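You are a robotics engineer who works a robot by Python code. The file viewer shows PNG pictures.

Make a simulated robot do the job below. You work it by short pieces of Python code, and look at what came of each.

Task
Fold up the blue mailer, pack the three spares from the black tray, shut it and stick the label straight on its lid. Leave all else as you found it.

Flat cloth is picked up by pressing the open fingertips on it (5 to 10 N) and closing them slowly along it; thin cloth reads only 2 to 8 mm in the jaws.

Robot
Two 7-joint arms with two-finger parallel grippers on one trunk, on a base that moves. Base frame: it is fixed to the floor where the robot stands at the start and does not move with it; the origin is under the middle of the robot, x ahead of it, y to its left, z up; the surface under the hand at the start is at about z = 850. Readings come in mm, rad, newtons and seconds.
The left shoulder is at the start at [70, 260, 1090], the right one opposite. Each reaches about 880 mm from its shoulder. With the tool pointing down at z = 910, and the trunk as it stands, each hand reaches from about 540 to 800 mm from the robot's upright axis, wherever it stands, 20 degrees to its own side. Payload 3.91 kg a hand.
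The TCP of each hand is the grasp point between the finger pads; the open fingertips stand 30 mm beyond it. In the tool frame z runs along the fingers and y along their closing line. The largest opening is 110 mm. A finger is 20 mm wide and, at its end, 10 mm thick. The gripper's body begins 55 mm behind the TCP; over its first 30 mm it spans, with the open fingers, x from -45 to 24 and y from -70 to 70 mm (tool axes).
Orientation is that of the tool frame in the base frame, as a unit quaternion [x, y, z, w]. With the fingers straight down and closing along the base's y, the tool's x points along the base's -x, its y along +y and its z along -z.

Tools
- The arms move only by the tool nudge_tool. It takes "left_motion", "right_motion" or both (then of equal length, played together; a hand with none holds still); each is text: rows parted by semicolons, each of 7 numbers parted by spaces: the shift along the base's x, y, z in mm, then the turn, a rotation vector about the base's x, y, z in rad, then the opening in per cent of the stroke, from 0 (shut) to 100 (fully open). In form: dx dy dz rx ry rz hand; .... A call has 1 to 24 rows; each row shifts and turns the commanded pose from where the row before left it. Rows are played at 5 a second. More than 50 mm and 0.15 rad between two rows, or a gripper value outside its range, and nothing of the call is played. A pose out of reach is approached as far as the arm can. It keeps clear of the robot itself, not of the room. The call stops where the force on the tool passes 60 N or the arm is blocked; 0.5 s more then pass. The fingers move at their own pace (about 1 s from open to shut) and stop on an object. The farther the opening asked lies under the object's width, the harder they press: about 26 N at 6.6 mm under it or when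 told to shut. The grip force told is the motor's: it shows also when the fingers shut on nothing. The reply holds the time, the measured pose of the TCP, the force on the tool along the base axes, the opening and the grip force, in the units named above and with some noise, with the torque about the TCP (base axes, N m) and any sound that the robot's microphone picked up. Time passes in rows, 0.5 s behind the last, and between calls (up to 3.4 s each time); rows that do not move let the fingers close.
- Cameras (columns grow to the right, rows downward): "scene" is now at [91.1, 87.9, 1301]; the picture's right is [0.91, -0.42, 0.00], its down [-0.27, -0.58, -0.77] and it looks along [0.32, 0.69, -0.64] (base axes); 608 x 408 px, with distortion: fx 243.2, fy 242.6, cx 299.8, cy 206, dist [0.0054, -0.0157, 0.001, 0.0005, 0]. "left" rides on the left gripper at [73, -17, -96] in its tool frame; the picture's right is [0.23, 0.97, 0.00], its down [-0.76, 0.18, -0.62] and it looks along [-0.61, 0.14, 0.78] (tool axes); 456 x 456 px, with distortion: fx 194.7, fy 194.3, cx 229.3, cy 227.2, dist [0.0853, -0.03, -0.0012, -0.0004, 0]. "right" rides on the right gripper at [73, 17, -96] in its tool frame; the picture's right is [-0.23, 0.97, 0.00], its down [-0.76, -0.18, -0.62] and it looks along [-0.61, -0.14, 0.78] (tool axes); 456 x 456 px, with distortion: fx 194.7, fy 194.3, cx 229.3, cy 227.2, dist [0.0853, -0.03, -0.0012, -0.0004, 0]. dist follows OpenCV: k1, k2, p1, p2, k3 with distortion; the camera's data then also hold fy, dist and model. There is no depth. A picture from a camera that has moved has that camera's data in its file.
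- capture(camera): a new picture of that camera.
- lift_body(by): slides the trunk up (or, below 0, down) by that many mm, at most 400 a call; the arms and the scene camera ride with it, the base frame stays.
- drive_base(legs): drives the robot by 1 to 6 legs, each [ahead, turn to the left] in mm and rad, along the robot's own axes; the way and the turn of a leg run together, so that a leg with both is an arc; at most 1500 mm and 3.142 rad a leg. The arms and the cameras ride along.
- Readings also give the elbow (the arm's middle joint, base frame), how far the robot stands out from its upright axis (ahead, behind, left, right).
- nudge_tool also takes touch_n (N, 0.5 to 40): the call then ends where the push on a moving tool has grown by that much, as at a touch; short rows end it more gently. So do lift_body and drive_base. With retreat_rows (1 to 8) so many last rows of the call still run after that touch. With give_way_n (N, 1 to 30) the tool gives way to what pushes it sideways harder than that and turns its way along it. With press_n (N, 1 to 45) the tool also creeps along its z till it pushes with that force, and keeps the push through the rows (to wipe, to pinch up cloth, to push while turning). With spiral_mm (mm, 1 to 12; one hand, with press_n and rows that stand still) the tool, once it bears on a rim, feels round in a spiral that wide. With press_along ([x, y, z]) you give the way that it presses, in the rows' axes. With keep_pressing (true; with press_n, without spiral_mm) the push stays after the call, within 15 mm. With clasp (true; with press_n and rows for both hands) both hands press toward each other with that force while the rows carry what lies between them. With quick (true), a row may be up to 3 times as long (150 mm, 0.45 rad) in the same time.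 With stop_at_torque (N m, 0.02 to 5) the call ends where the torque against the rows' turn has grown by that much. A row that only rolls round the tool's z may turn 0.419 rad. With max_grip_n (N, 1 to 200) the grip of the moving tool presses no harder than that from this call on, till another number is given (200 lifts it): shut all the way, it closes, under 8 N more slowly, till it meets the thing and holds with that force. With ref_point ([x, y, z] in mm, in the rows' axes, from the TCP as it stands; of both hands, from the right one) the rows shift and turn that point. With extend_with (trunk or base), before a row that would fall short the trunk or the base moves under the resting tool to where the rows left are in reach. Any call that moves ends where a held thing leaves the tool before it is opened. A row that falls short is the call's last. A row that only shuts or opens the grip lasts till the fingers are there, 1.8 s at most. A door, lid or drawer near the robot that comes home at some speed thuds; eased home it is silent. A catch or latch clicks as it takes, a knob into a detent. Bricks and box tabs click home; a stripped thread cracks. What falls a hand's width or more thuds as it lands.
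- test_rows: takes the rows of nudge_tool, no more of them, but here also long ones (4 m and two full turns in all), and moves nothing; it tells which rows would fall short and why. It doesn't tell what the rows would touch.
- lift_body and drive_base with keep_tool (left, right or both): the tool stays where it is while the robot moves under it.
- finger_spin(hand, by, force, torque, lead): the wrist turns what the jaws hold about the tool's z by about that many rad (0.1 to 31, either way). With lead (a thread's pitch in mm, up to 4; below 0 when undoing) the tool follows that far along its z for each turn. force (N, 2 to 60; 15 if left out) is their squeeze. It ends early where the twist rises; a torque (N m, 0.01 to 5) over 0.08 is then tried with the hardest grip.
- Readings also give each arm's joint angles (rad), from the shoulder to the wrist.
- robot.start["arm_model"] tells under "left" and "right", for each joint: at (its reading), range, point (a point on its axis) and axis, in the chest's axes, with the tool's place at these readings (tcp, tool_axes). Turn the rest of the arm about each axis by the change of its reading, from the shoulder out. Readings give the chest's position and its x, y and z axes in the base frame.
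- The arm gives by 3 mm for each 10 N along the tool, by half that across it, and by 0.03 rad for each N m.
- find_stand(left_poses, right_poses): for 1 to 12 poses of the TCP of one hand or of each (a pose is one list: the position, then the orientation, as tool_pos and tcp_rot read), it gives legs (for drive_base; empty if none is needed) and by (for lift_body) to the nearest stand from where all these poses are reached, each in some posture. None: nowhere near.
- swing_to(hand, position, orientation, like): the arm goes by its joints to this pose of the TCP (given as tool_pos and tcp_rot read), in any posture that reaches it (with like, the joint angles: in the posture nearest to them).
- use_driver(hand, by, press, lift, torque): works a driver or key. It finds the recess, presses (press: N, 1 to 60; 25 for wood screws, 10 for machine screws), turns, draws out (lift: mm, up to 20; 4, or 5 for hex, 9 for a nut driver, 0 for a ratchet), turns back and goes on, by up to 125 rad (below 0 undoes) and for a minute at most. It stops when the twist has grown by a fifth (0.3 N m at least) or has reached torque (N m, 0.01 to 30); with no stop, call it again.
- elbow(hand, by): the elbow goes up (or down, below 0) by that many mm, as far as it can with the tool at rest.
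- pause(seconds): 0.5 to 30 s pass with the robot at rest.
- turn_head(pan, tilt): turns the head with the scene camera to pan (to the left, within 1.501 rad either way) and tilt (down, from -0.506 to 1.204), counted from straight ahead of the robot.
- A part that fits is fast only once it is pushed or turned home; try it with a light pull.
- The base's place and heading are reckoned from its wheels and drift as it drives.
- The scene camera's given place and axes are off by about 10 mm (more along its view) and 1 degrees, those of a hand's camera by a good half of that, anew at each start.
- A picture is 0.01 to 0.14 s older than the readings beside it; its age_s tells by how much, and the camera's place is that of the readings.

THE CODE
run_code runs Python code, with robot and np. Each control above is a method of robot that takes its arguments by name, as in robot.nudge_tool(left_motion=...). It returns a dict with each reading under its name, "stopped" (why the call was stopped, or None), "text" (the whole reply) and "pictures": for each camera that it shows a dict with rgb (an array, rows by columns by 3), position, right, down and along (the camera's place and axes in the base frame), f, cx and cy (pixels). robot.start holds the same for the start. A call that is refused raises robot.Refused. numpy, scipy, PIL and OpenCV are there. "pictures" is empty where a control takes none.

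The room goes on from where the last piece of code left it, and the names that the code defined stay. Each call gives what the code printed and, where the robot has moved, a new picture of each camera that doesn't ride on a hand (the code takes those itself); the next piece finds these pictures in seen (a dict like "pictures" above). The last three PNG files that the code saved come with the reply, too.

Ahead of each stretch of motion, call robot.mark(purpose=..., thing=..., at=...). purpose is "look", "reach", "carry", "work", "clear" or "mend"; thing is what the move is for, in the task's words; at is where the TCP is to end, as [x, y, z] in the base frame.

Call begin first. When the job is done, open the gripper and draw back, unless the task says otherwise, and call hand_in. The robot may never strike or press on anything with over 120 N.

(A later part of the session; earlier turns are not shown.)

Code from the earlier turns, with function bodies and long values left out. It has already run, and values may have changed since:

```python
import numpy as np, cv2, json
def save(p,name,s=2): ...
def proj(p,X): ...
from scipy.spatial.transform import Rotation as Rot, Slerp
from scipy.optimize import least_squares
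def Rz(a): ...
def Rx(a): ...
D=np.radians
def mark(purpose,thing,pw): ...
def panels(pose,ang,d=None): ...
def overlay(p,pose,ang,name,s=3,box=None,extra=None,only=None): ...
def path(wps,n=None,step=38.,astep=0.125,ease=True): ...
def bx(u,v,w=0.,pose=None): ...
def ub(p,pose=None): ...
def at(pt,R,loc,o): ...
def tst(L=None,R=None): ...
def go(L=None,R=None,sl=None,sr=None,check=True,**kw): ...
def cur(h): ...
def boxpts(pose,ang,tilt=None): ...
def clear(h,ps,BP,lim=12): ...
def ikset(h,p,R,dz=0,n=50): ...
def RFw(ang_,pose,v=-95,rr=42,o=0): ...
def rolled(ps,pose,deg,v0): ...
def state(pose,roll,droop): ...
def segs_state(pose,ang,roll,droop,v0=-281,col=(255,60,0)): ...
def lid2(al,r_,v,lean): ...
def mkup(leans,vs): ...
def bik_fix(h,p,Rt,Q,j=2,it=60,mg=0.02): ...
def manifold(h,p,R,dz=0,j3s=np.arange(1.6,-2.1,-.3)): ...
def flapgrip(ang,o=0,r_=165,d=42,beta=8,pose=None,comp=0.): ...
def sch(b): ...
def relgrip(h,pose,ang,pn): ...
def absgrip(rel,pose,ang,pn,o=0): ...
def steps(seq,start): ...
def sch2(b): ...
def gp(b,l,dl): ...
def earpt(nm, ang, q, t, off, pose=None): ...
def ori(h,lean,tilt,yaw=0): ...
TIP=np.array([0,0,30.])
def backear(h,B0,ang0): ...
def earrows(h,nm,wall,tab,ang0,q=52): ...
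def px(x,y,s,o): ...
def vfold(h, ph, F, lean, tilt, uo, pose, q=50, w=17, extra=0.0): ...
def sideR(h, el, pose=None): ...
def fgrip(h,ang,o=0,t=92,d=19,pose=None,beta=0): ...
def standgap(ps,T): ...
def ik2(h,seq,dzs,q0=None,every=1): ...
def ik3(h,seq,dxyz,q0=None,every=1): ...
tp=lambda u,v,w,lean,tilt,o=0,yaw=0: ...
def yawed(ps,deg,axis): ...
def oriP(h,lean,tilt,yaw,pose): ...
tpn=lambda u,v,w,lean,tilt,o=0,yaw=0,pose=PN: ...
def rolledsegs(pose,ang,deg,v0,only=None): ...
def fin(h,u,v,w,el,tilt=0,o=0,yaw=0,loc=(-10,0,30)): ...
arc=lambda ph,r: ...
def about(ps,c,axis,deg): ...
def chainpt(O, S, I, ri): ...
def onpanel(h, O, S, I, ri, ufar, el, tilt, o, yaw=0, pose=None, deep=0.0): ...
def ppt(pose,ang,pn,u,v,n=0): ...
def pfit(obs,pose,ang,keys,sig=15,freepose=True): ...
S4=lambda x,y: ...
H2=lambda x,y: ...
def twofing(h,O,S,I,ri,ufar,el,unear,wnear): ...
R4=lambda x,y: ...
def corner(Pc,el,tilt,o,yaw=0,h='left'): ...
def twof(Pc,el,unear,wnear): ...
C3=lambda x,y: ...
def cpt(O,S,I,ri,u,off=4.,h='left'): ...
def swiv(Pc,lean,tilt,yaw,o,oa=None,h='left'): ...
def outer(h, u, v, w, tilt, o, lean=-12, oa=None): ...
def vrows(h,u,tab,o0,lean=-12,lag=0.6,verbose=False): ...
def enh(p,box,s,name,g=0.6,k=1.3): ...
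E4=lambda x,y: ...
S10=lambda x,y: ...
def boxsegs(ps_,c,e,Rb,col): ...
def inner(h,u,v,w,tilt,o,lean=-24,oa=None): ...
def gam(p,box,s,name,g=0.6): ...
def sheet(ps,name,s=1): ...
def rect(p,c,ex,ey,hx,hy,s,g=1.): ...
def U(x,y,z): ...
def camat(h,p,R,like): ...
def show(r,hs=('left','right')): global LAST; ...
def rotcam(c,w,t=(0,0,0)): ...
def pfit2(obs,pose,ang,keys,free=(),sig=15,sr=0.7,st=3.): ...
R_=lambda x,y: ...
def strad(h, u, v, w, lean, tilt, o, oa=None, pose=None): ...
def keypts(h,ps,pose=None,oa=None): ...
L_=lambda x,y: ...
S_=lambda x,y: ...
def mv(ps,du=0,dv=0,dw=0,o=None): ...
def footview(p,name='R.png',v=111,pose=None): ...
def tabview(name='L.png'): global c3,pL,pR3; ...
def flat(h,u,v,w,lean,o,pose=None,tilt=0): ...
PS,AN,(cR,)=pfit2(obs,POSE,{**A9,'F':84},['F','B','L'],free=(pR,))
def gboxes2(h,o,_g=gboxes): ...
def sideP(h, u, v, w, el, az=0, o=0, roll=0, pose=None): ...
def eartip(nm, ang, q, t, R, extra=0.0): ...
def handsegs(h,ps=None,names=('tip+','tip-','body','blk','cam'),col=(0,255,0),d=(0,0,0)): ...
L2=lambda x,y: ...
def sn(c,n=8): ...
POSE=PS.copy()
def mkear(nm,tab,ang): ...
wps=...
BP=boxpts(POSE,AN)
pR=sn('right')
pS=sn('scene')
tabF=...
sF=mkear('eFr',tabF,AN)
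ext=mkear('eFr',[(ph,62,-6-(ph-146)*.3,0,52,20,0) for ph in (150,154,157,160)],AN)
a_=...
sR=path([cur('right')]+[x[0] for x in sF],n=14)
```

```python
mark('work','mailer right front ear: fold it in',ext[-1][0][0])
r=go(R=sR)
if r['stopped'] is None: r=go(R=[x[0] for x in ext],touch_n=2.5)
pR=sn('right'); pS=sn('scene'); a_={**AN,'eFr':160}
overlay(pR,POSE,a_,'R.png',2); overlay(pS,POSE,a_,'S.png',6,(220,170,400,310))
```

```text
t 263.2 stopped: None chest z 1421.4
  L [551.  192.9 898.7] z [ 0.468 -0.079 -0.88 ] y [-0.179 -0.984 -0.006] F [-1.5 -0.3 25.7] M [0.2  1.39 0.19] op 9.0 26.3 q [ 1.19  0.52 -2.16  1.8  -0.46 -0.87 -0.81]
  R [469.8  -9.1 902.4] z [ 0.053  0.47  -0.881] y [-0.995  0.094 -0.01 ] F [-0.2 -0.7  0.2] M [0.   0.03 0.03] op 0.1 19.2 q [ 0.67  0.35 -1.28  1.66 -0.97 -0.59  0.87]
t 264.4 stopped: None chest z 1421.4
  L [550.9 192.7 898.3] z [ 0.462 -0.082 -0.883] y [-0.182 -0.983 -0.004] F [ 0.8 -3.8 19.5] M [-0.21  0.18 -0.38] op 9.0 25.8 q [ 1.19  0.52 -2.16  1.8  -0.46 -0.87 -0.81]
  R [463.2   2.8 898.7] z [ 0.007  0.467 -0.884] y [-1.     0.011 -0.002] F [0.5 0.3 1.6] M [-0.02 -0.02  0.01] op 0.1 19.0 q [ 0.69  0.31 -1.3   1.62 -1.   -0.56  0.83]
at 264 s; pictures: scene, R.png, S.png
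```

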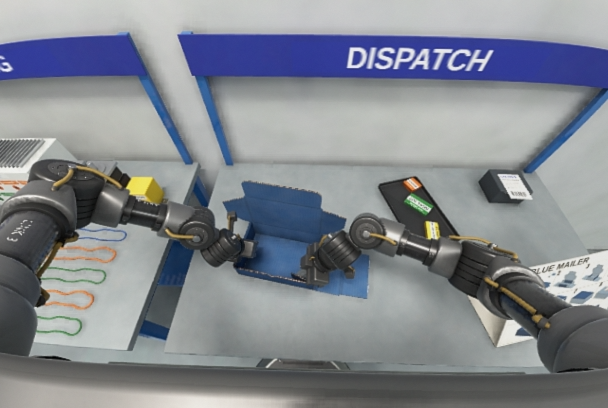

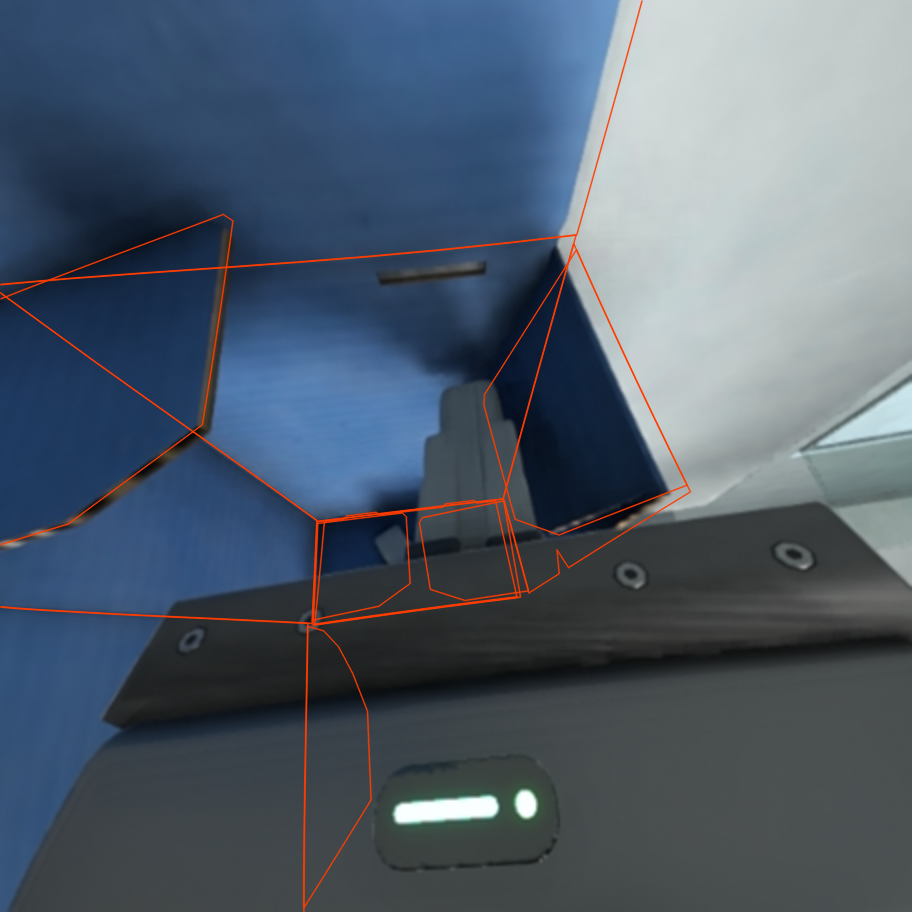

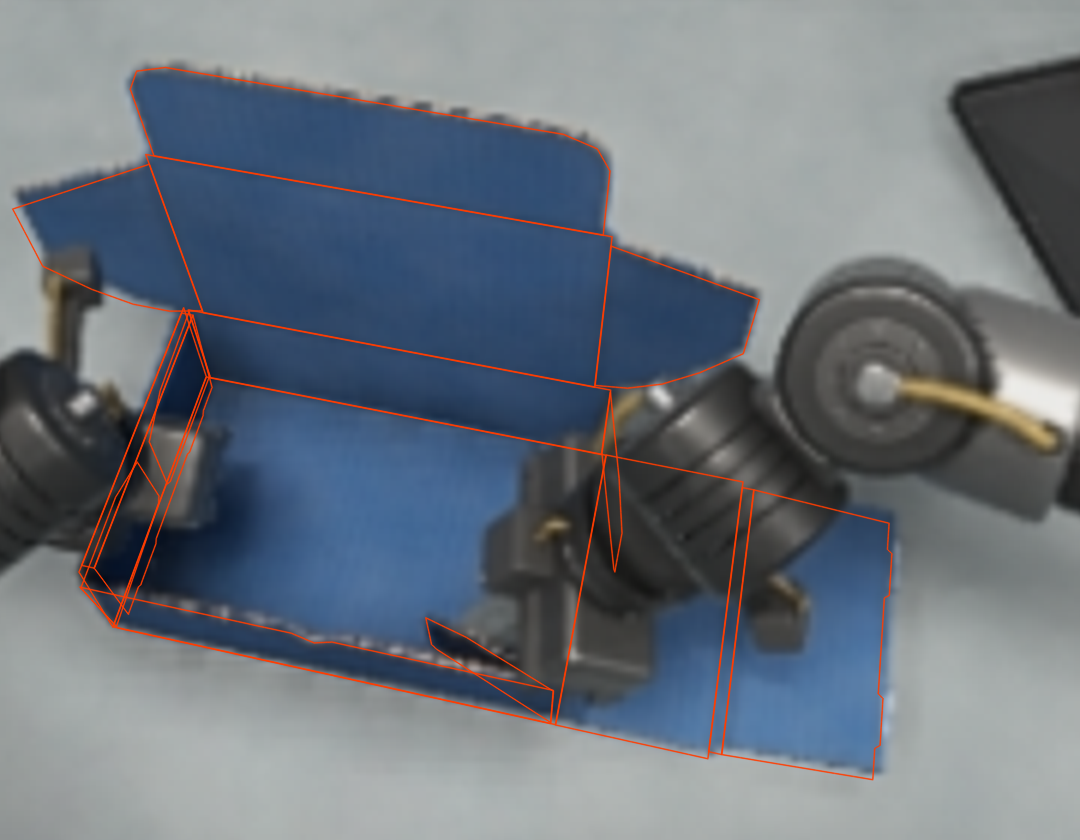

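```python
R2=lambda x,y:px(x,y,2,(0,0))
obs=[(pR,R2(432,272),'base',(-40,-112.5,1.4)),(pR,R2(557,243),'base',(-77.5,-119,1.4)),(pR,R2(670,492),'F',(-152.7,-117.5,-1)),(pS,S_(893,517),'Ir',(69.5,-277.8)),(pS,S_(880,773),'Ir',(-69.5,-277.8)),(pS,S_(116,626),'base',(-76.8,119)),(pS,S_(152,157),'L',(303.2,108)),(pS,S_(610,236),'L',(303.2,-108)),(pR,R2(204,428),'eBr',(135.2,-188.5))]
PS,AN_,_=pfit2(obs,POSE,AN,['F','B','L','eBr'])
POSE=PS.copy(); AN.update(F=AN_['F'],eBr=AN_['eBr'],eFr=86)
LN=-30; UT=24
def vp(v,w,t=50,o=0,u=None,lean=None): return outer('right',UT if u is None else u,v,w,t,o,LN if lean is None else lean)
def mixR(Ra,Rb,f): return Slerp([0,1],Rot.from_matrix([Ra,Rb]))(f).as_matrix()
c0=cur('right'); Rv=vp(0,0)[1]; Ra=sideP('right',0,0,0,58,2)[1]
wps=[c0,sideP('right',-28,92,48,60,0),at(bx(-18,-128,92),mixR(Ra,Rv,.15),TIP,0),at(bx(4,-215,112),mixR(Ra,Rv,.6),TIP,0),at(bx(20,-288,80),mixR(Ra,Rv,.92),TIP,0),vp(303,42),vp(290,18),vp(272,16)]
sR=path(wps,step=40,astep=.135); n=len(sR); print(n,steps(sR,c0))
fr=np.clip((np.arange(1,n+1)-3)/(n-7),0,1); fr=fr*fr*(3-2*fr)
cL0=cur('left'); sL=[rolled(cL0,POSE,-8*f,124) for f in fr]
for x,f in zip(sR,fr):
    c=bx(0,120,-1.5); Rr=Rz(POSE[3])@Rx(D(-8*f))@Rz(-POSE[3])
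    print(ub(x[0]+x[1]@TIP).round(0),'%.1f'%(8*f),clear('right',x,boxpts(POSE,AN,(c,Rr)),14))
print(tst(sL,sR)); q=ik3('right',sR,[0,0,0],every=2)
```

```text
pfit [527.9  78.2 851.5] yaw -11.06 {'F': 85.9, 'B': 91.3, 'L': 2.5, 'eBr': 78.3} cam [] res [1.4 3.6 0.2 0.5 1.2 1.6 1.  0.6 0. ]
18 (np.float64(36.27518379994016), 0.11561847267010182)
[-41. -78.  29.] 0.0 table 26(tip+) fing+/eFr:-1 fing-/eFr:1
[-28. -91.  47.] 0.0 table 43(tip+) fing+/eFr:-3 fing-/eFr:-1 tip+/eFr:3 tip-/eFr:4
[ -23. -110.   73.] 0.0 table 68(tip+) tip+/eFr:-3 tip-/eFr:-0
[ -18. -129.   92.] 0.2 table 87(tip+) 
[ -14. -144.   97.] 0.7 table 92(tip+) 
[ -10. -158.  102.] 1.5 table 96(tip+) 
[  -7. -172.  106.] 2.4 table 99(tip+) 
[  -3. -185.  108.] 3.5 table 102(tip+) 
[  -0. -198.  110.] 4.5 table 104(tip+) 
[   3. -212.  112.] 5.6 table 105(tip+) 
[   7. -228.  111.] 6.5 table 105(tip+) 
[  11. -245.  107.] 7.3 table 101(tip+) 
[  14. -262.   99.] 7.8 table 92(tip+) 
[  18. -279.   88.] 8.0 table 80(tip+) 
[  21. -294.   72.] 8.0 table 63(tip+) 
[  24. -302.   38.] 8.0 table 28(tip+) 
[  24. -287.   17.] 8.0 table 8(tip+) 
[  24. -272.   16.] 8.0 table 7(tip+) fing-/Ir:14
every row is in reach
   0 [471.  -5. 907.] q [ 0.68  0.34 -1.28  1.65 -0.99 -0.57  0.87] err 0.0 0.000 elbow [ 386. -359. 1142.] wrist [ 464.  -95. 1073.] stand 167
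   2 [480. -40. 950.] q [ 0.69  0.46 -1.23  1.87 -1.   -0.67  0.96] err 0.0 0.000 elbow [ 379. -403. 1156.] wrist [ 451. -132. 1114.] stand 141
   4 [479. -75. 974.] q [ 0.69  0.58 -1.24  2.03 -0.95 -0.75  0.78] err 0.0 0.000 elbow [ 368. -441. 1170.] wrist [ 430. -165. 1135.] stand 131
   6 [ 478. -103.  982.] q [ 0.64  0.67 -1.25  2.11 -0.81 -0.82  0.47] err 0.0 0.000 elbow [ 345. -472. 1176.] wrist [ 412. -190. 1137.] stand 139
   8 [ 477. -130.  985.] q [ 0.55  0.77 -1.23  2.16 -0.57 -0.85  0.05] err 0.0 0.000 elbow [ 310. -503. 1179.] wrist [ 395. -217. 1133.] stand 153
   10 [ 476. -161.  985.] q [ 0.43  0.87 -1.2   2.17 -0.29 -0.78 -0.43] err 0.0 0.000 elbow [ 268. -532. 1185.] wrist [ 380. -251. 1122.] stand 167
   12 [ 475. -197.  970.] q [ 0.3   0.96 -1.19  2.12 -0.04 -0.6  -0.85] err 0.0 0.000 elbow [ 231. -553. 1195.] wrist [ 368. -292. 1095.] stand 171
   14 [ 474. -230.  941.] q [ 0.22  1.   -1.2   1.99  0.12 -0.35 -1.15] err 0.0 0.000 elbow [ 209. -562. 1199.] wrist [ 359. -332. 1052.] stand 158
   16 [ 478. -224.  885.] q [ 0.19  0.89 -1.23  1.78  0.19 -0.19 -1.29] err 0.0 0.000 elbow [ 208. -535. 1166.] wrist [ 361. -330.  991.] stand 150
   17 [ 481. -210.  884.] q [ 0.2   0.86 -1.23  1.77  0.19 -0.22 -1.3 ] err 0.0 0.000 elbow [ 212. -527. 1159.] wrist [ 363. -315.  990.] stand 156
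at 264 s; pictures: scene
```

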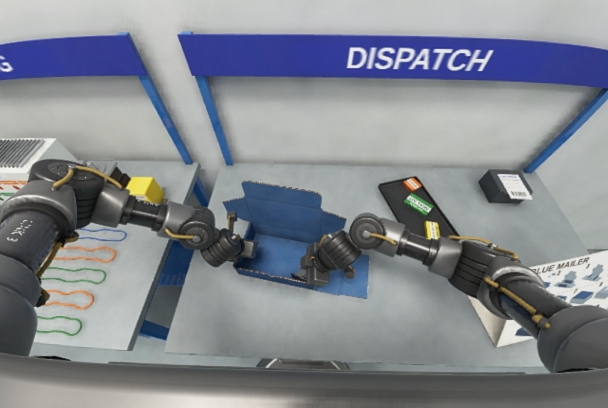

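```python
wps=wps[:-2]+[vp(292,19)]
sR=path(wps,step=40,astep=.135); n=len(sR)
fr=np.clip((np.arange(1,n+1)-3)/(n-6),0,1); fr=fr*fr*(3-2*fr)
sL=[rolled(cL0,POSE,-8*f,124) for f in fr]
mark('reach','mailer right side wall: get under it',sR[-1][0])
r=go(L=sL,R=sR)
pR=sn('right'); pS=sn('scene')
save(pR,'R.png'); gam(pS,(200,160,420,320),5,'S.png',0.8)
```

```text
t 268.6 stopped: None chest z 1421.3
  L [551.3 201.5 898.8] z [ 0.439 -0.204 -0.875] y [-0.182 -0.974  0.136] F [-1.1 -1.6 20.6] M [0.1  0.56 0.02] op 8.9 25.8 q [ 1.16  0.63 -2.14  1.79 -0.28 -0.72 -0.96]
  R [ 476.5 -228.   887.7] z [ 0.621  0.546 -0.562] y [-0.125 -0.639 -0.759] F [ 0.2  0.5 -0.2] M [-0.01  0.    0.02] op 0.1 19.3 q [ 0.18  0.9  -1.21  1.79  0.18 -0.21 -1.3 ]
at 269 s; pictures: scene, R.png, S.png
```

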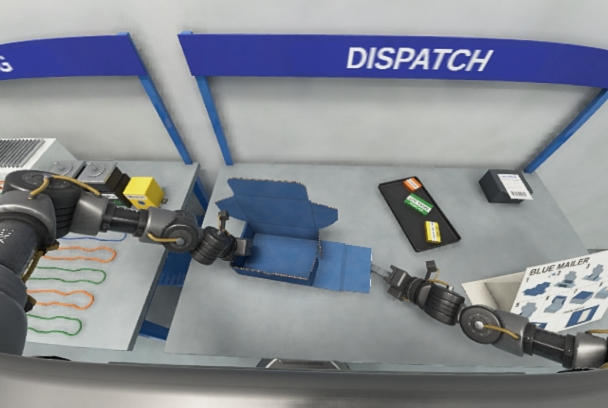

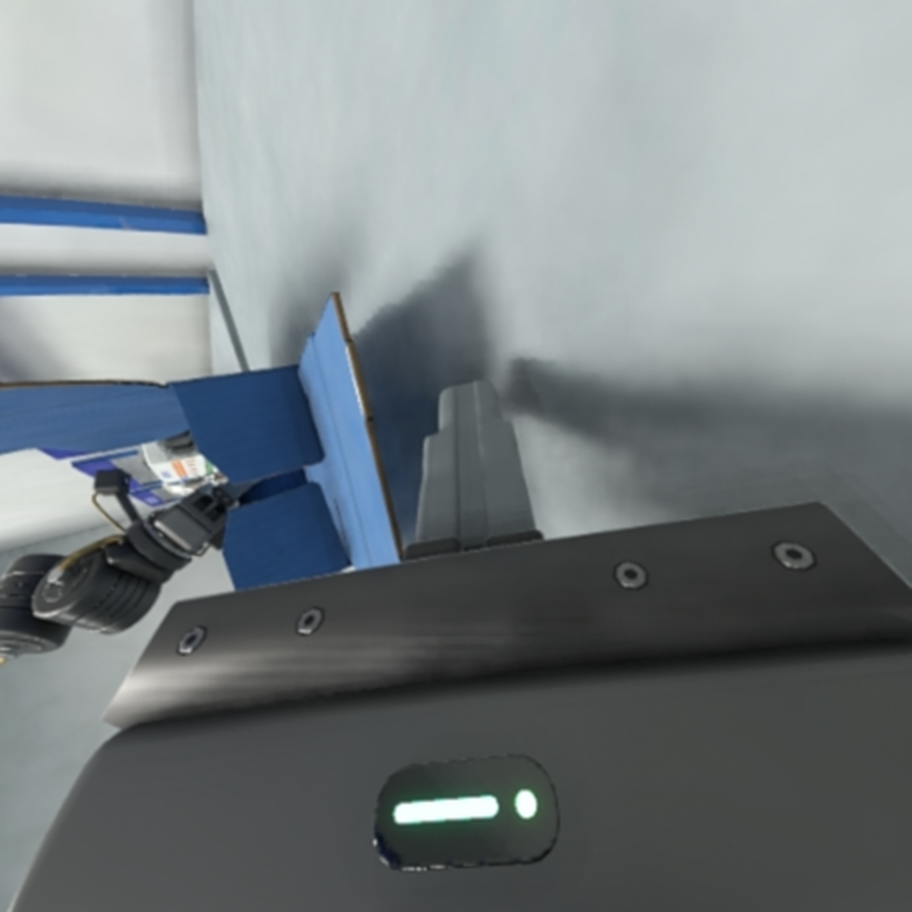

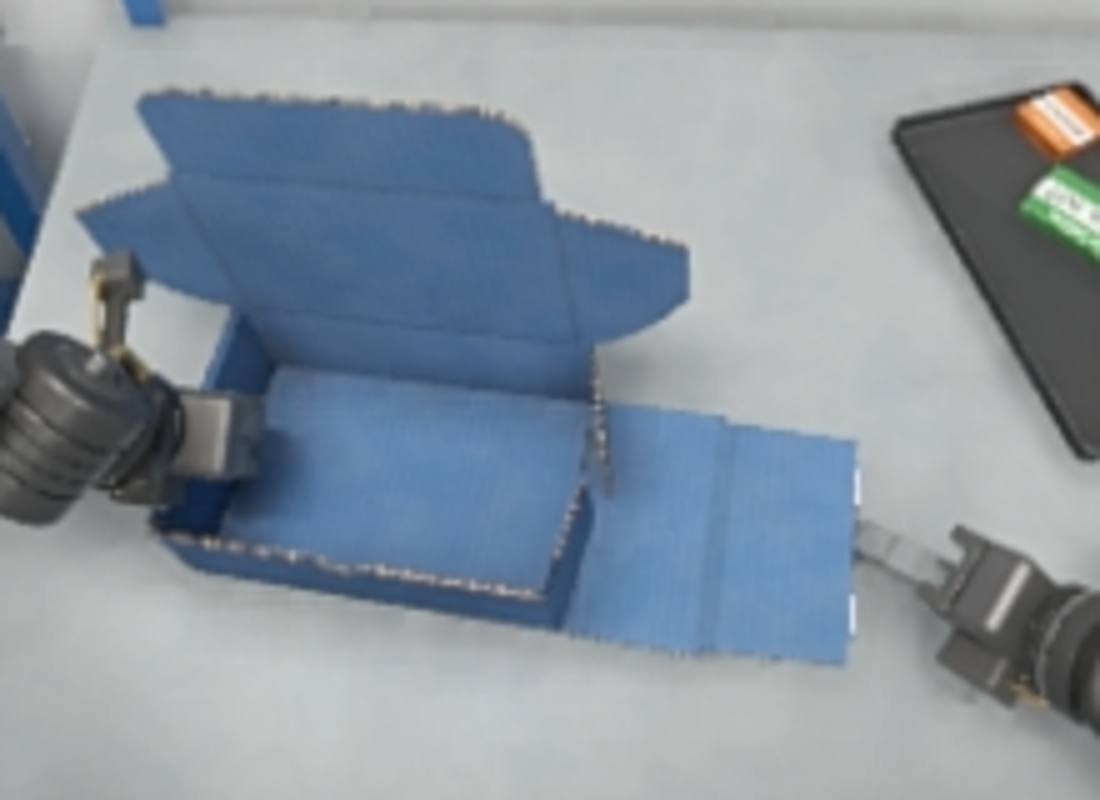

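```python
S5=lambda x,y:px(x,y,5,(200,160))
obs=[(pR,R2(335,293),'Ir',(69.5,-277.8)),(pS,S5(857,441),'Ir',(69.5,-277.8)),(pS,S5(846,663),'Ir',(-69.5,-277.8)),(pS,S5(192,569),'base',(-76.8,119)),(pS,S5(275,367),'base',(75.4,111,1.4)),(pS,S5(172,178),'L',(303.2,108)),(pS,S5(548,203),'L',(303.2,-108)),(pS,S5(541,595),'F',(-152.7,-116.5)),(pS,S5(560,630),'base',(-76.8,-119)),(pS,S5(724,417),'Or',(77,-196.6)),(pR,R2(324,458),'eBr',(80,-187)),(pR,R2(319,484),'eFr',(-80,-187)),(pS,S5(609,497),'eBr',(80,-187)),(pS,S5(688,247),'dr',(272.3,-177)),(pS,S5(690,298),'dr',(219.3,-177)),(pR,R2(169,383),'B',(153.3,-116.5))]
def pfit3(obs,pose,ang,keys,roll0):
    # with the box tipped about its left bottom edge
    x0=np.r_[pose[0],pose[1],np.degrees(pose[3]),roll0,[ang.get(k,0.) for k in keys]]; sg=np.r_[10,10,4,4,[15]*len(keys)]
    def un(x):
        p_=np.array([x[0],x[1],pose[2],D(x[2])]); return p_,{**ang,**dict(zip(keys,x[4:]))},bx(0,120,-1.5,p_),Rz(p_[3])@Rx(D(-x[3]))@Rz(-p_[3])
    def res(x):
        p_,a_,c,Rr=un(x); Pn=panels(p_,a_)
        return np.concatenate([2*(proj(cm,(c+Rr@((Pn[pn][0]@np.array([uv[0],uv[1],uv[2] if len(uv)>2 else 0,1]))[:3]-c))[None])[0]-pix) for cm,pix,pn,uv in obs]+[(x-x0)/sg])
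    s=least_squares(res,x0,loss='soft_l1'); print(s.x[:4].round(1),dict(zip(keys,s.x[4:].round(1))),(np.linalg.norm(s.fun[:2*len(obs)].reshape(-1,2),axis=1)/2).round(1)); return un(s.x)
p_,a_,c_,Rr_=pfit3(obs,POSE,AN,['F','B','L','Or','eBr','eFr','dr'],8)
print(ub(c_+Rr_@((panels(p_,a_)['Ir'][0]@np.array([24,-277.8,-1.4,1]))[:3]-c_)))
```

```text
(obs)
[525.   78.5 -10.3   7.9] {'F': np.float64(84.5), 'B': np.float64(91.6), 'L': np.float64(1.4), 'Or': np.float64(0.5), 'eBr': np.float64(76.5), 'eFr': np.float64(79.1), 'dr': np.float64(-1.2)} [0.  0.6 0.6 0.7 1.2 1.7 0.3 0.6 0.7 0.3 1.3 0.2 0.7 0.4 0.4 1.2]
[  24.621 -273.696   54.764]
at 269 s; pictures: none, as the robot has not moved
```

```python
POSE=np.array([525.5,78.5,851.5,D(-10.5)]); AN.update(F=84.5,B=90,L=1.4,eBr=77,eFr=79,dr=-1)
def chain(O,S,I):
    pS_=np.array([119.,0])+77.6*np.array([np.cos(D(O)),np.sin(D(O))]); pI=pS_+6.5*np.array([np.cos(D(O+S)),np.sin(D(O+S))]); a=D(O+S+I)
    return pI,np.array([np.cos(a),np.sin(a)]),np.array([np.sin(a),-np.cos(a)])
def vw(X): 
    q=np.atleast_2d(ub(X)); return np.c_[-q[:,1],q[:,2]]
def vpose(O,S,I,ri,t,vo=None,lean=-30,u=24,oa=None,push=0.):
    # right hand: the upper fingertip touches the inner wall at ri; the lower fingertip's pad edge at |v|=vo (None: shut)
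    pI,d,n=chain(O,S,I); R=vp(0,0,t,0,u,lean)[1]; k=np.sign(R[2,1]) if abs(R[2,1])>.05 and t>0 else np.sign(ub(bx(0,0,0)+R[:,1])[1])
    cor=np.array([[x,k*y,0] for x in(-10,10) for y in(0,10)])@R.T; c2=vw(bx(0,0,0)+cor); j=np.argmin(c2@n)
    Pi=pI+ri*d+(1.4-push)*n-c2[j]           # centre of the upper pad's tip edge
    gap=0 if vo is None else max(0,(vo-Pi[0])/np.cos(D(t)))
    return Pi,gap
def vmake(Pi,gap,t,lean,u,ga=None):
    ga=gap if ga is None else ga
    p,R,_=inner('right',u,Pi[0],Pi[1],t,ga/1.1,lean); return (p,R,gap/1.1)
tab1=[(40,3,3,42),(52,4,4,40),(64,6,6,38),(76,6,6,36),(86,7,7,35)]
rise=[vp(272,17),vp(252,17),vp(250,30),vp(243,46),vp(231,62)]
for O,S,I,ri in tab1:
    Pi,g=vpose(O,S,I,ri,50); ps_=vmake(Pi,0,50,-30,24); rise.append(ps_)
    print(O,Pi.round(0),clear('right',ps_,boxpts(POSE,{**AN,'B':84,'Or':O,'Sr':S,'Ir':I}),10))
tab2=[(90,15,8,35,50,None),(90,32,9,34,50,127),(90,50,10,33,50,127),(90,66,11,33,50,126.5),(90,80,12,33,50,125.5),(90,92,16,34,45,124),(90,96,28,36,35,123.3),(90,96,42,39,22,122.3),(90,94,58,44,9,121.2),(90,88,78,50,-4,123.8),(90,80,95,53,-11,130.5)]
for O,S,I,ri,t,vo in tab2:
    Pi,g=vpose(O,S,I,ri,t,vo); ps_=vmake(Pi,g,t,-30,24)
    print(O+S+I,Pi.round(0),'gap %.0f wo %.0f'%(g,Pi[1]-g*np.sin(D(t))),clear('right',ps_,boxpts(POSE,{**AN,'B':84,'eBr':90,'eFr':90,'Or':O,'Sr':S,'Ir':I}),8))
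q=ik3('right',rise+[vmake(*vpose(O,S,I,ri,t,vo),t,-30,24) for O,S,I,ri,t,vo in tab2],[0,0,0],every=2)
```

```text
40 [224.  79.] table 70(tip+) fing-/Ir:-1 tip-/Ir:0 tip+/Ir:10
52 [202.  96.] table 87(tip+) tip-/Ir:1 fing-/Ir:5 tip+/Ir:9
64 [176. 108.] table 99(tip+) tip-/Ir:0 tip+/Ir:8
76 [152. 113.] table 104(tip+) tip-/Ir:0 tip+/Ir:7
86 [130. 114.] table 105(tip+) tip-/Ir:1 tip+/Ir:5
113 [115. 112.] gap 0 wo 112 table 103(tip+) tip-/Ir:1 tip+/Ir:3
131 [ 98. 113.] gap 45 wo 79 table 69(tip+) tip-/Ir:0 tip+/Or:3 tip+/Sr:3
150 [ 90. 103.] gap 58 wo 59 table 49(tip+) tip-/Ir:0 tip+/Or:4 tip+/eBr:5
167 [85. 92.] gap 64 wo 43 table 33(tip+) tip-/Ir:0 tip+/Or:3 tip+/eBr:5
182 [83. 82.] gap 65 wo 32 table 23(tip+) tip-/Ir:0 tip+/Or:2 tip+/eBr:4
198 [83. 72.] gap 58 wo 31 table 22(tip+) tip-/Ir:1 tip+/Or:1 tip+/eBr:3
214 [85. 62.] gap 47 wo 35 table 27(tip+) tip-/Ir:1 tip+/Or:1 tip+/eBr:4
228 [87. 54.] gap 38 wo 39 table 32(tip+) tip-/Ir:0 tip+/Or:1 tip+/eBr:3
242 [91. 44.] gap 30 wo 39 table 34(tip+) tip+/Or:0 tip-/Ir:0 tip+/eBr:3 fing+/Or:4 fing+/Sr:7 fing+/eBr:8
256 [99. 35.] gap 25 wo 36 table 30(tip-) fing+/Or:0 fing+/Sr:0 tip-/Ir:1 tip+/Or:1 fing+/eBr:4 tip+/eBr:4 fing+/eFr:5
265 [106.  31.] gap 25 wo 36 table 26(tip-) tip-/Ir:0 fing+/Or:2 fing+/Sr:2 tip+/Or:4 fing+/eBr:6 blk/Ir:7 blk/Sr:7
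   0 [ 481. -210.  885.] q [ 0.19  0.86 -1.22  1.78  0.17 -0.21 -1.3 ] err 0.0 0.000 elbow [ 211. -528. 1159.] wrist [ 365. -317.  991.] stand 154
   2 [ 485. -189.  898.] q [ 0.21  0.83 -1.22  1.82  0.16 -0.29 -1.31] err 0.0 0.000 elbow [ 217. -521. 1153.] wrist [ 369. -295. 1004.] stand 163
   4 [ 489. -170.  930.] q [ 0.24  0.84 -1.21  1.93  0.13 -0.4  -1.3 ] err 0.0 0.000 elbow [ 224. -522. 1156.] wrist [ 372. -276. 1036.] stand 171
   6 [ 494. -141.  964.] q [ 0.28  0.81 -1.2   2.03  0.1  -0.54 -1.28] err 0.0 0.000 elbow [ 238. -513. 1152.] wrist [ 378. -248. 1070.] stand 178
   8 [503. -92. 981.] q [ 0.32  0.69 -1.21  2.05  0.08 -0.68 -1.3 ] err 0.0 0.000 elbow [ 258. -478. 1130.] wrist [ 387. -198. 1087.] stand 178
   10 [510. -56. 980.] q [ 0.34  0.59 -1.22  2.    0.09 -0.73 -1.33] err 0.0 0.000 elbow [ 269. -446. 1113.] wrist [ 393. -163. 1086.] stand 177
   12 [511. -49. 949.] q [ 0.32  0.55 -1.23  1.9   0.13 -0.65 -1.37] err 0.0 0.000 elbow [ 263. -433. 1103.] wrist [ 395. -156. 1055.] stand 183
   14 [512. -45. 925.] q [ 0.3   0.52 -1.24  1.82  0.15 -0.59 -1.39] err 0.0 0.000 elbow [ 260. -424. 1097.] wrist [ 395. -152. 1031.] stand 187
   16 [513. -40. 921.] q [ 0.36  0.46 -1.27  1.85  0.1  -0.93 -1.47] err 0.0 0.000 elbow [ 283. -400. 1095.] wrist [ 402. -116. 1056.] stand 182
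   18 [514. -32. 919.] q [ 0.46  0.28 -1.3   1.77 -0.02 -1.44 -1.57] err 0.0 0.000 elbow [ 320. -335. 1091.] wrist [ 416.  -40. 1081.] stand 206
   20 [514. -34. 910.] q [ 0.51  0.14 -1.34  1.61 -0.09 -1.72 -1.65] err 0.0 0.000 elbow [ 339. -284. 1094.] wrist [ 426.   14. 1072.] stand 244
at 269 s; pictures: none, as the robot has not moved
```

```python
c0=cur('right'); sR=[vp(282,17.5),vp(266,17),vp(252,18),vp(250,27),vp(247,37),vp(243,47),vp(237,56),vp(231,65),vp(225,76),path([rise[5],rise[6]],n=2,ease=False)[0],rise[6]]
cL=cur('left'); fr=[0,0,0,.12,.35,.6,.85,1,1,1,1]
sL=[rolled(cL,POSE,8*f,124) for f in fr]
print(steps(sR,c0))
mark('work','mailer right side wall: raise it',sR[-1][0])
r=go(L=sL,R=sR)
pR=sn('right'); pS=sn('scene'); a_={**AN,'Or':52,'Sr':4,'Ir':4}
overlay(pR,POSE,a_,'R.png',2); overlay(pS,POSE,a_,'S.png',6,(220,170,400,310))
```

```text
(np.float64(16.842578451552043), 0.017987251816745296)
t 271.8 stopped: None chest z 1422.0
  L [550.6 194.7 898.8] z [ 0.461 -0.078 -0.884] y [-0.179 -0.984 -0.007] F [-1.  -2.  21.7] M [0.08 0.8  0.02] op 8.9 25.9 q [ 1.16  0.55 -2.1   1.79 -0.49 -0.87 -0.85]
  R [ 495.6 -141.9  965.8] z [ 0.612  0.562 -0.556] y [-0.116 -0.632 -0.766] F [ 0.6 -1.3  1. ] M [-0.03 -0.01 -0.04] op 0.1 19.7 q [ 0.29  0.81 -1.21  2.03  0.1  -0.54 -1.28]
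at 272 s; pictures: scene, R.png, S.png
```

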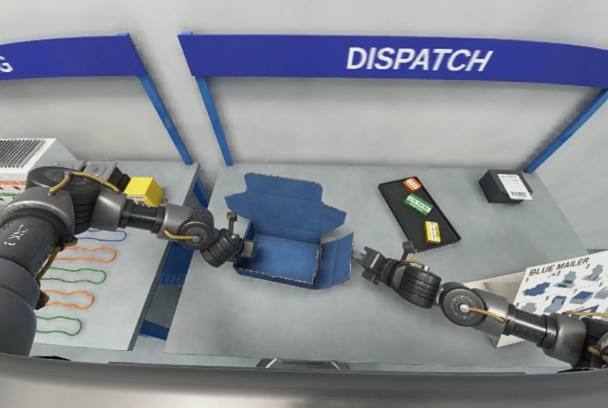

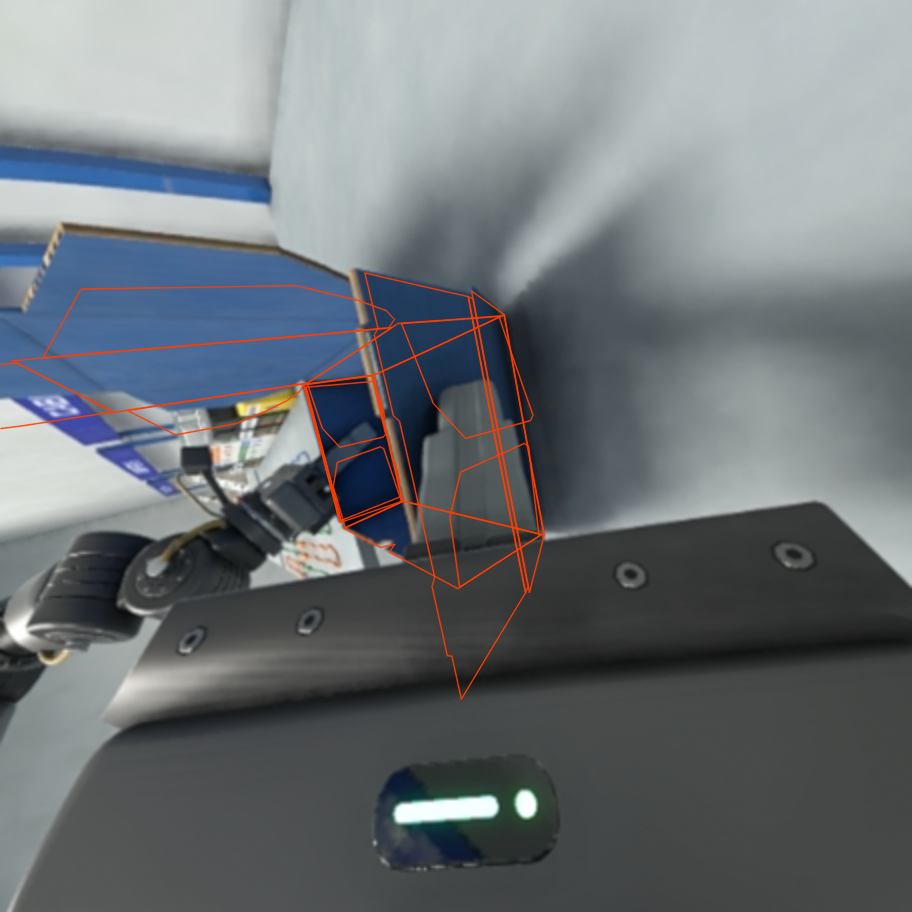

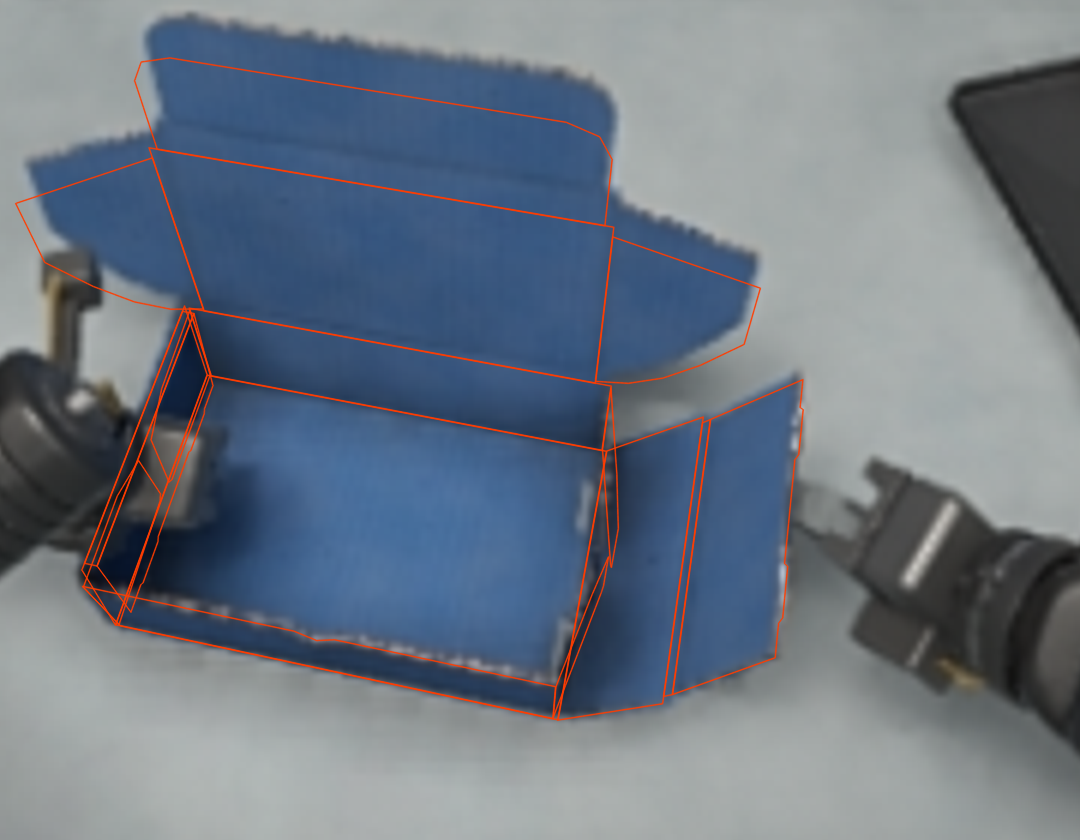

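```python
AN.update(B=84,L=1.4,eBr=88,eFr=88)
def vseq(tab,g0=0.,lag=.6,lean=-30,u=24):
    out=[]; prev=g0
    for O,S,I,ri,t,vo,gmin in tab:
        Pi,g=vpose(O,S,I,ri,t,vo,lean,u); g=max(g,gmin)
        if abs(g-prev)<3.4: g=prev if abs(g-prev)<1.8 else prev+3.4*np.sign(g-prev)
        out.append(vmake(Pi,g,t,lean,u,g*(1-lag)+prev*lag)); 
        print('  a',O+S+I,Pi.round(0),'gap %.1f outer (%.0f,%.0f)'%(g,Pi[0]+g*np.cos(D(t)),Pi[1]-g*np.sin(D(t)))); prev=g
    return out,prev
T1=[(57,5,5,39,50,None,0),(66,6,6,38,50,None,0),(75,6,6,36,50,None,0),(83,7,7,35,50,None,10),(88,10,8,35,50,None,22),(90,17,8,35,50,None,34),(90,26,9,34,50,127,44),(90,36,9,34,50,127,52),(90,46,10,33,50,127,58),(90,56,10,33,50,127,63),(90,65,11,33,50,126.5,67),(90,73,11,33,50,126,67),(90,79,12,33,50,125.5,67)]
sR,g=vseq(T1); Pi,_=vpose(90,80,12,33,50); sR.append(vmake(Pi,g,50,-30,24))
print(steps(sR,cur('right')))
mark('work','mailer right side wall: raise it and roll the inner wall over the ears',sR[-1][0])
r=go(R=sR)
pR=sn('right'); pS=sn('scene'); a_={**AN,'Or':90,'Sr':80,'Ir':12}
overlay(pR,POSE,a_,'R.png',2); overlay(pS,POSE,a_,'S.png',6,(220,170,400,310)); pL=sn('left'); save(pL,'L.png')
```

```text
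a 67 [191. 102.] gap 0.0 outer (191,102)
  a 78 [172. 110.] gap 0.0 outer (172,110)
  a 87 [154. 113.] gap 0.0 outer (154,113)
  a 97 [136. 114.] gap 10.0 outer (142,106)
  a 106 [123. 114.] gap 22.0 outer (137,97)
  a 115 [114. 112.] gap 34.0 outer (136,86)
  a 125 [108. 108.] gap 44.0 outer (136,74)
  a 135 [ 96. 111.] gap 52.0 outer (129,71)
  a 146 [ 92. 105.] gap 58.0 outer (129,61)
  a 156 [88. 99.] gap 63.0 outer (128,51)
  a 166 [85. 93.] gap 67.0 outer (128,42)
  a 174 [84. 88.] gap 67.0 outer (127,36)
  a 181 [83. 83.] gap 67.0 outer (126,32)
(np.float64(20.53197675906949), 0.002373570924732158)
t 274.9 stopped: None chest z 1419.9
  L [550.5 195.  898.7] z [ 0.461 -0.077 -0.884] y [-0.175 -0.985 -0.006] F [-0.9 -1.  23.5] M [0.1  0.97 0.16] op 8.9 26.2 q [ 1.16  0.55 -2.1   1.8  -0.49 -0.87 -0.84]
  R [509.6 -45.3 924.9] z [ 0.619  0.559 -0.552] y [-0.117 -0.629 -0.768] F [1.2 1.2 2.8] M [ 0.13 -0.04 -0.01] op 67.4 1.4 q [ 0.31  0.52 -1.27  1.82  0.18 -0.6  -1.4 ]
at 275 s; pictures: scene, R.png, S.png, L.png
```

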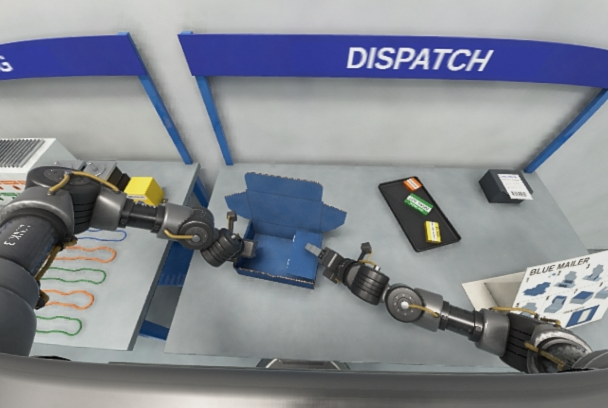

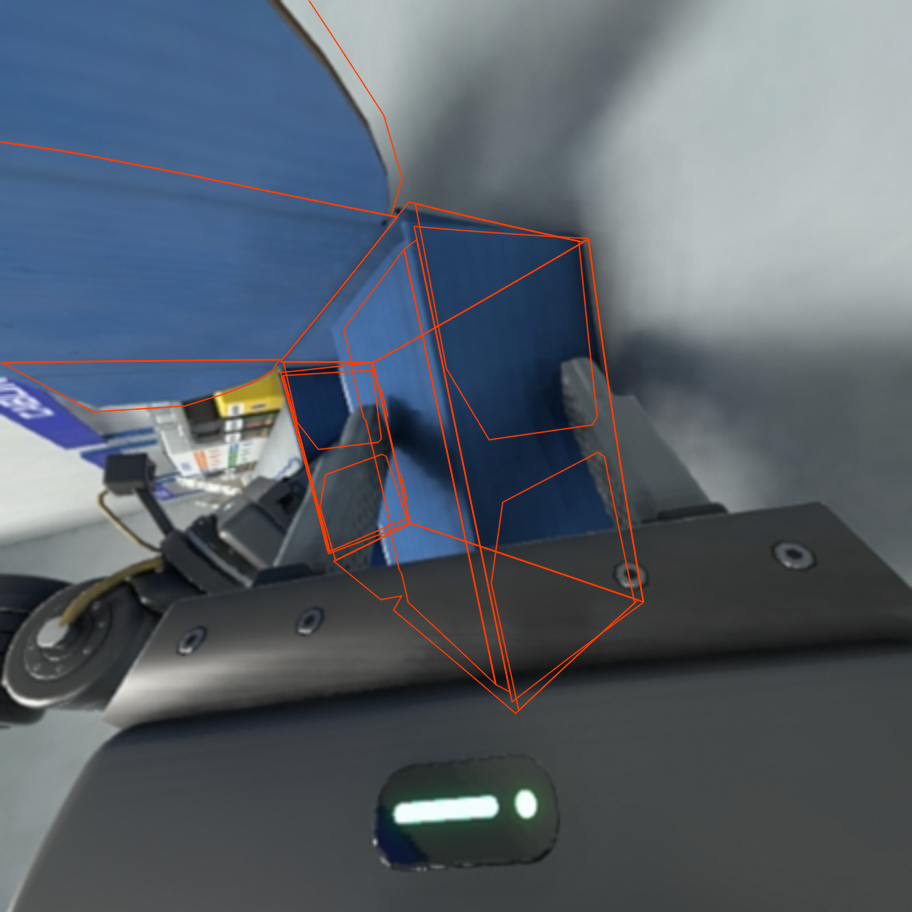

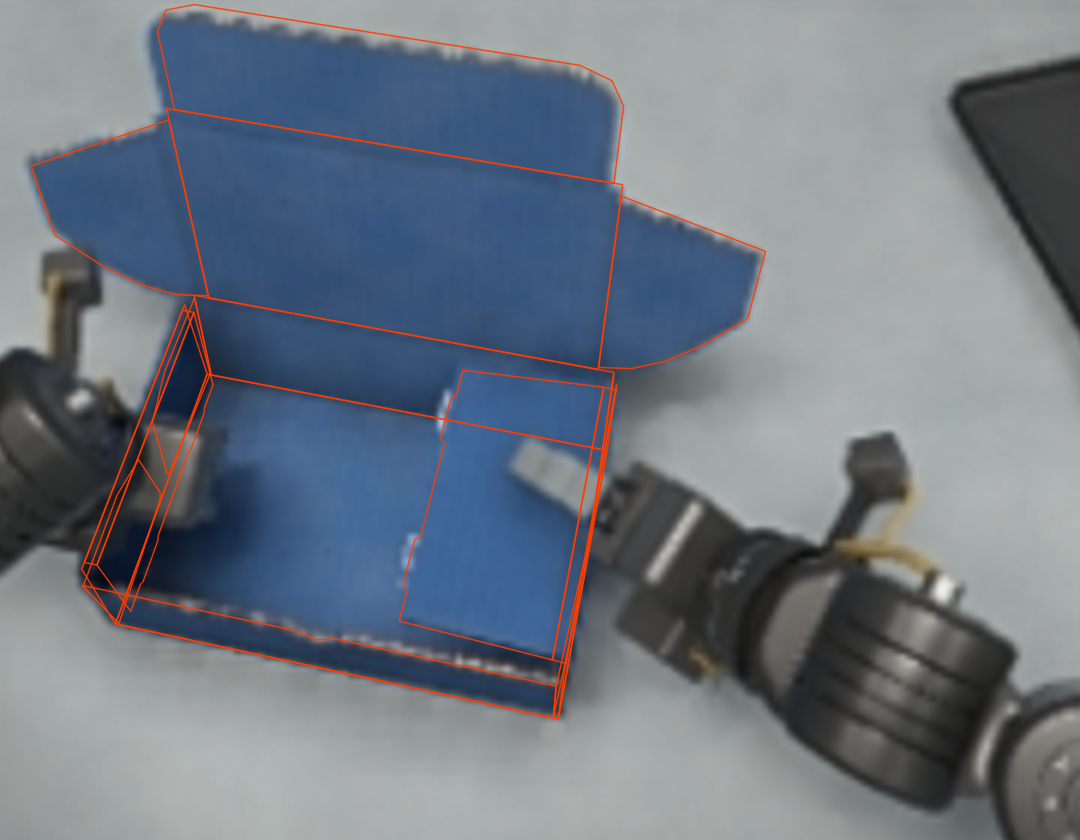

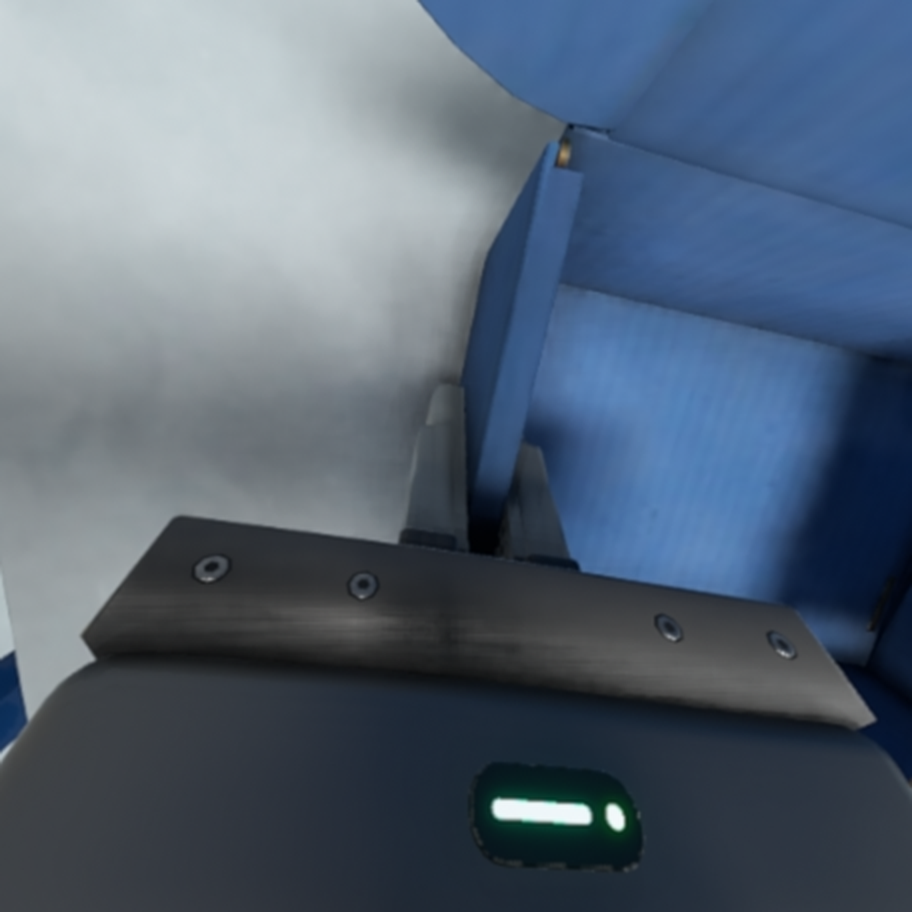

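```python
POSE[:2]+=Rz(POSE[3])[:2,1]*1.5
T2=[(90,86,13,33,48,124.5,0),(90,92,15,34,45,124,0),(90,95,20,35,41,123.6,0),(90,96,27,36,36,123.3,0),(90,96,34,37,30,123,0),(90,96,41,39,23,122.5,0)]
sR,g=vseq(T2,67.); Pi,_=vpose(90,96,42,39,22); sR.append(vmake(Pi,g,22,-30,24))
print(steps(sR,cur('right')))
mark('work','mailer right inner wall: fold it down over the ears',sR[-1][0])
r=go(R=sR,touch_n=12)
pR=sn('right'); pS=sn('scene'); a_={**AN,'Or':90,'Sr':96,'Ir':42}
overlay(pR,POSE,a_,'R.png',2); overlay(pS,POSE,a_,'S.png',6,(220,170,400,310))
```

```text
a 189 [83. 78.] gap 61.4 outer (124,32)
  a 197 [83. 72.] gap 57.8 outer (124,31)
  a 205 [83. 67.] gap 53.1 outer (124,32)
  a 213 [85. 63.] gap 47.9 outer (123,34)
  a 220 [86. 59.] gap 43.0 outer (123,37)
  a 227 [87. 54.] gap 38.7 outer (122,39)
(np.float64(3.542091274066511), 0.12217304763960292)
t 276.8 stopped: stopped in row 7 (right hand): the held thing left the tool; the commanded pose is now the measured one chest z 1420.1
  L [551.1 196.7 899. ] z [ 0.458 -0.077 -0.886] y [-0.174 -0.985 -0.004] F [-0.8 -1.5  0.8] M [-0.13 -0.16 -0.05] op 8.9 26.9 q [ 1.16  0.55 -2.09  1.8  -0.5  -0.87 -0.83]
  R [513.5 -37.9 920.5] z [ 0.554  0.271 -0.787] y [-0.167 -0.89  -0.424] F [0.3 2.3 0.5] M [ 0.04 -0.01 -0.04] op 39.1 1.0 q [ 0.43  0.41 -1.3   1.84  0.02 -1.14 -1.45]
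  >> stopped in row 7 (right hand): the held thing left the tool; the commanded pose is now the measured one
at 277 s; pictures: scene, R.png, S.png
```

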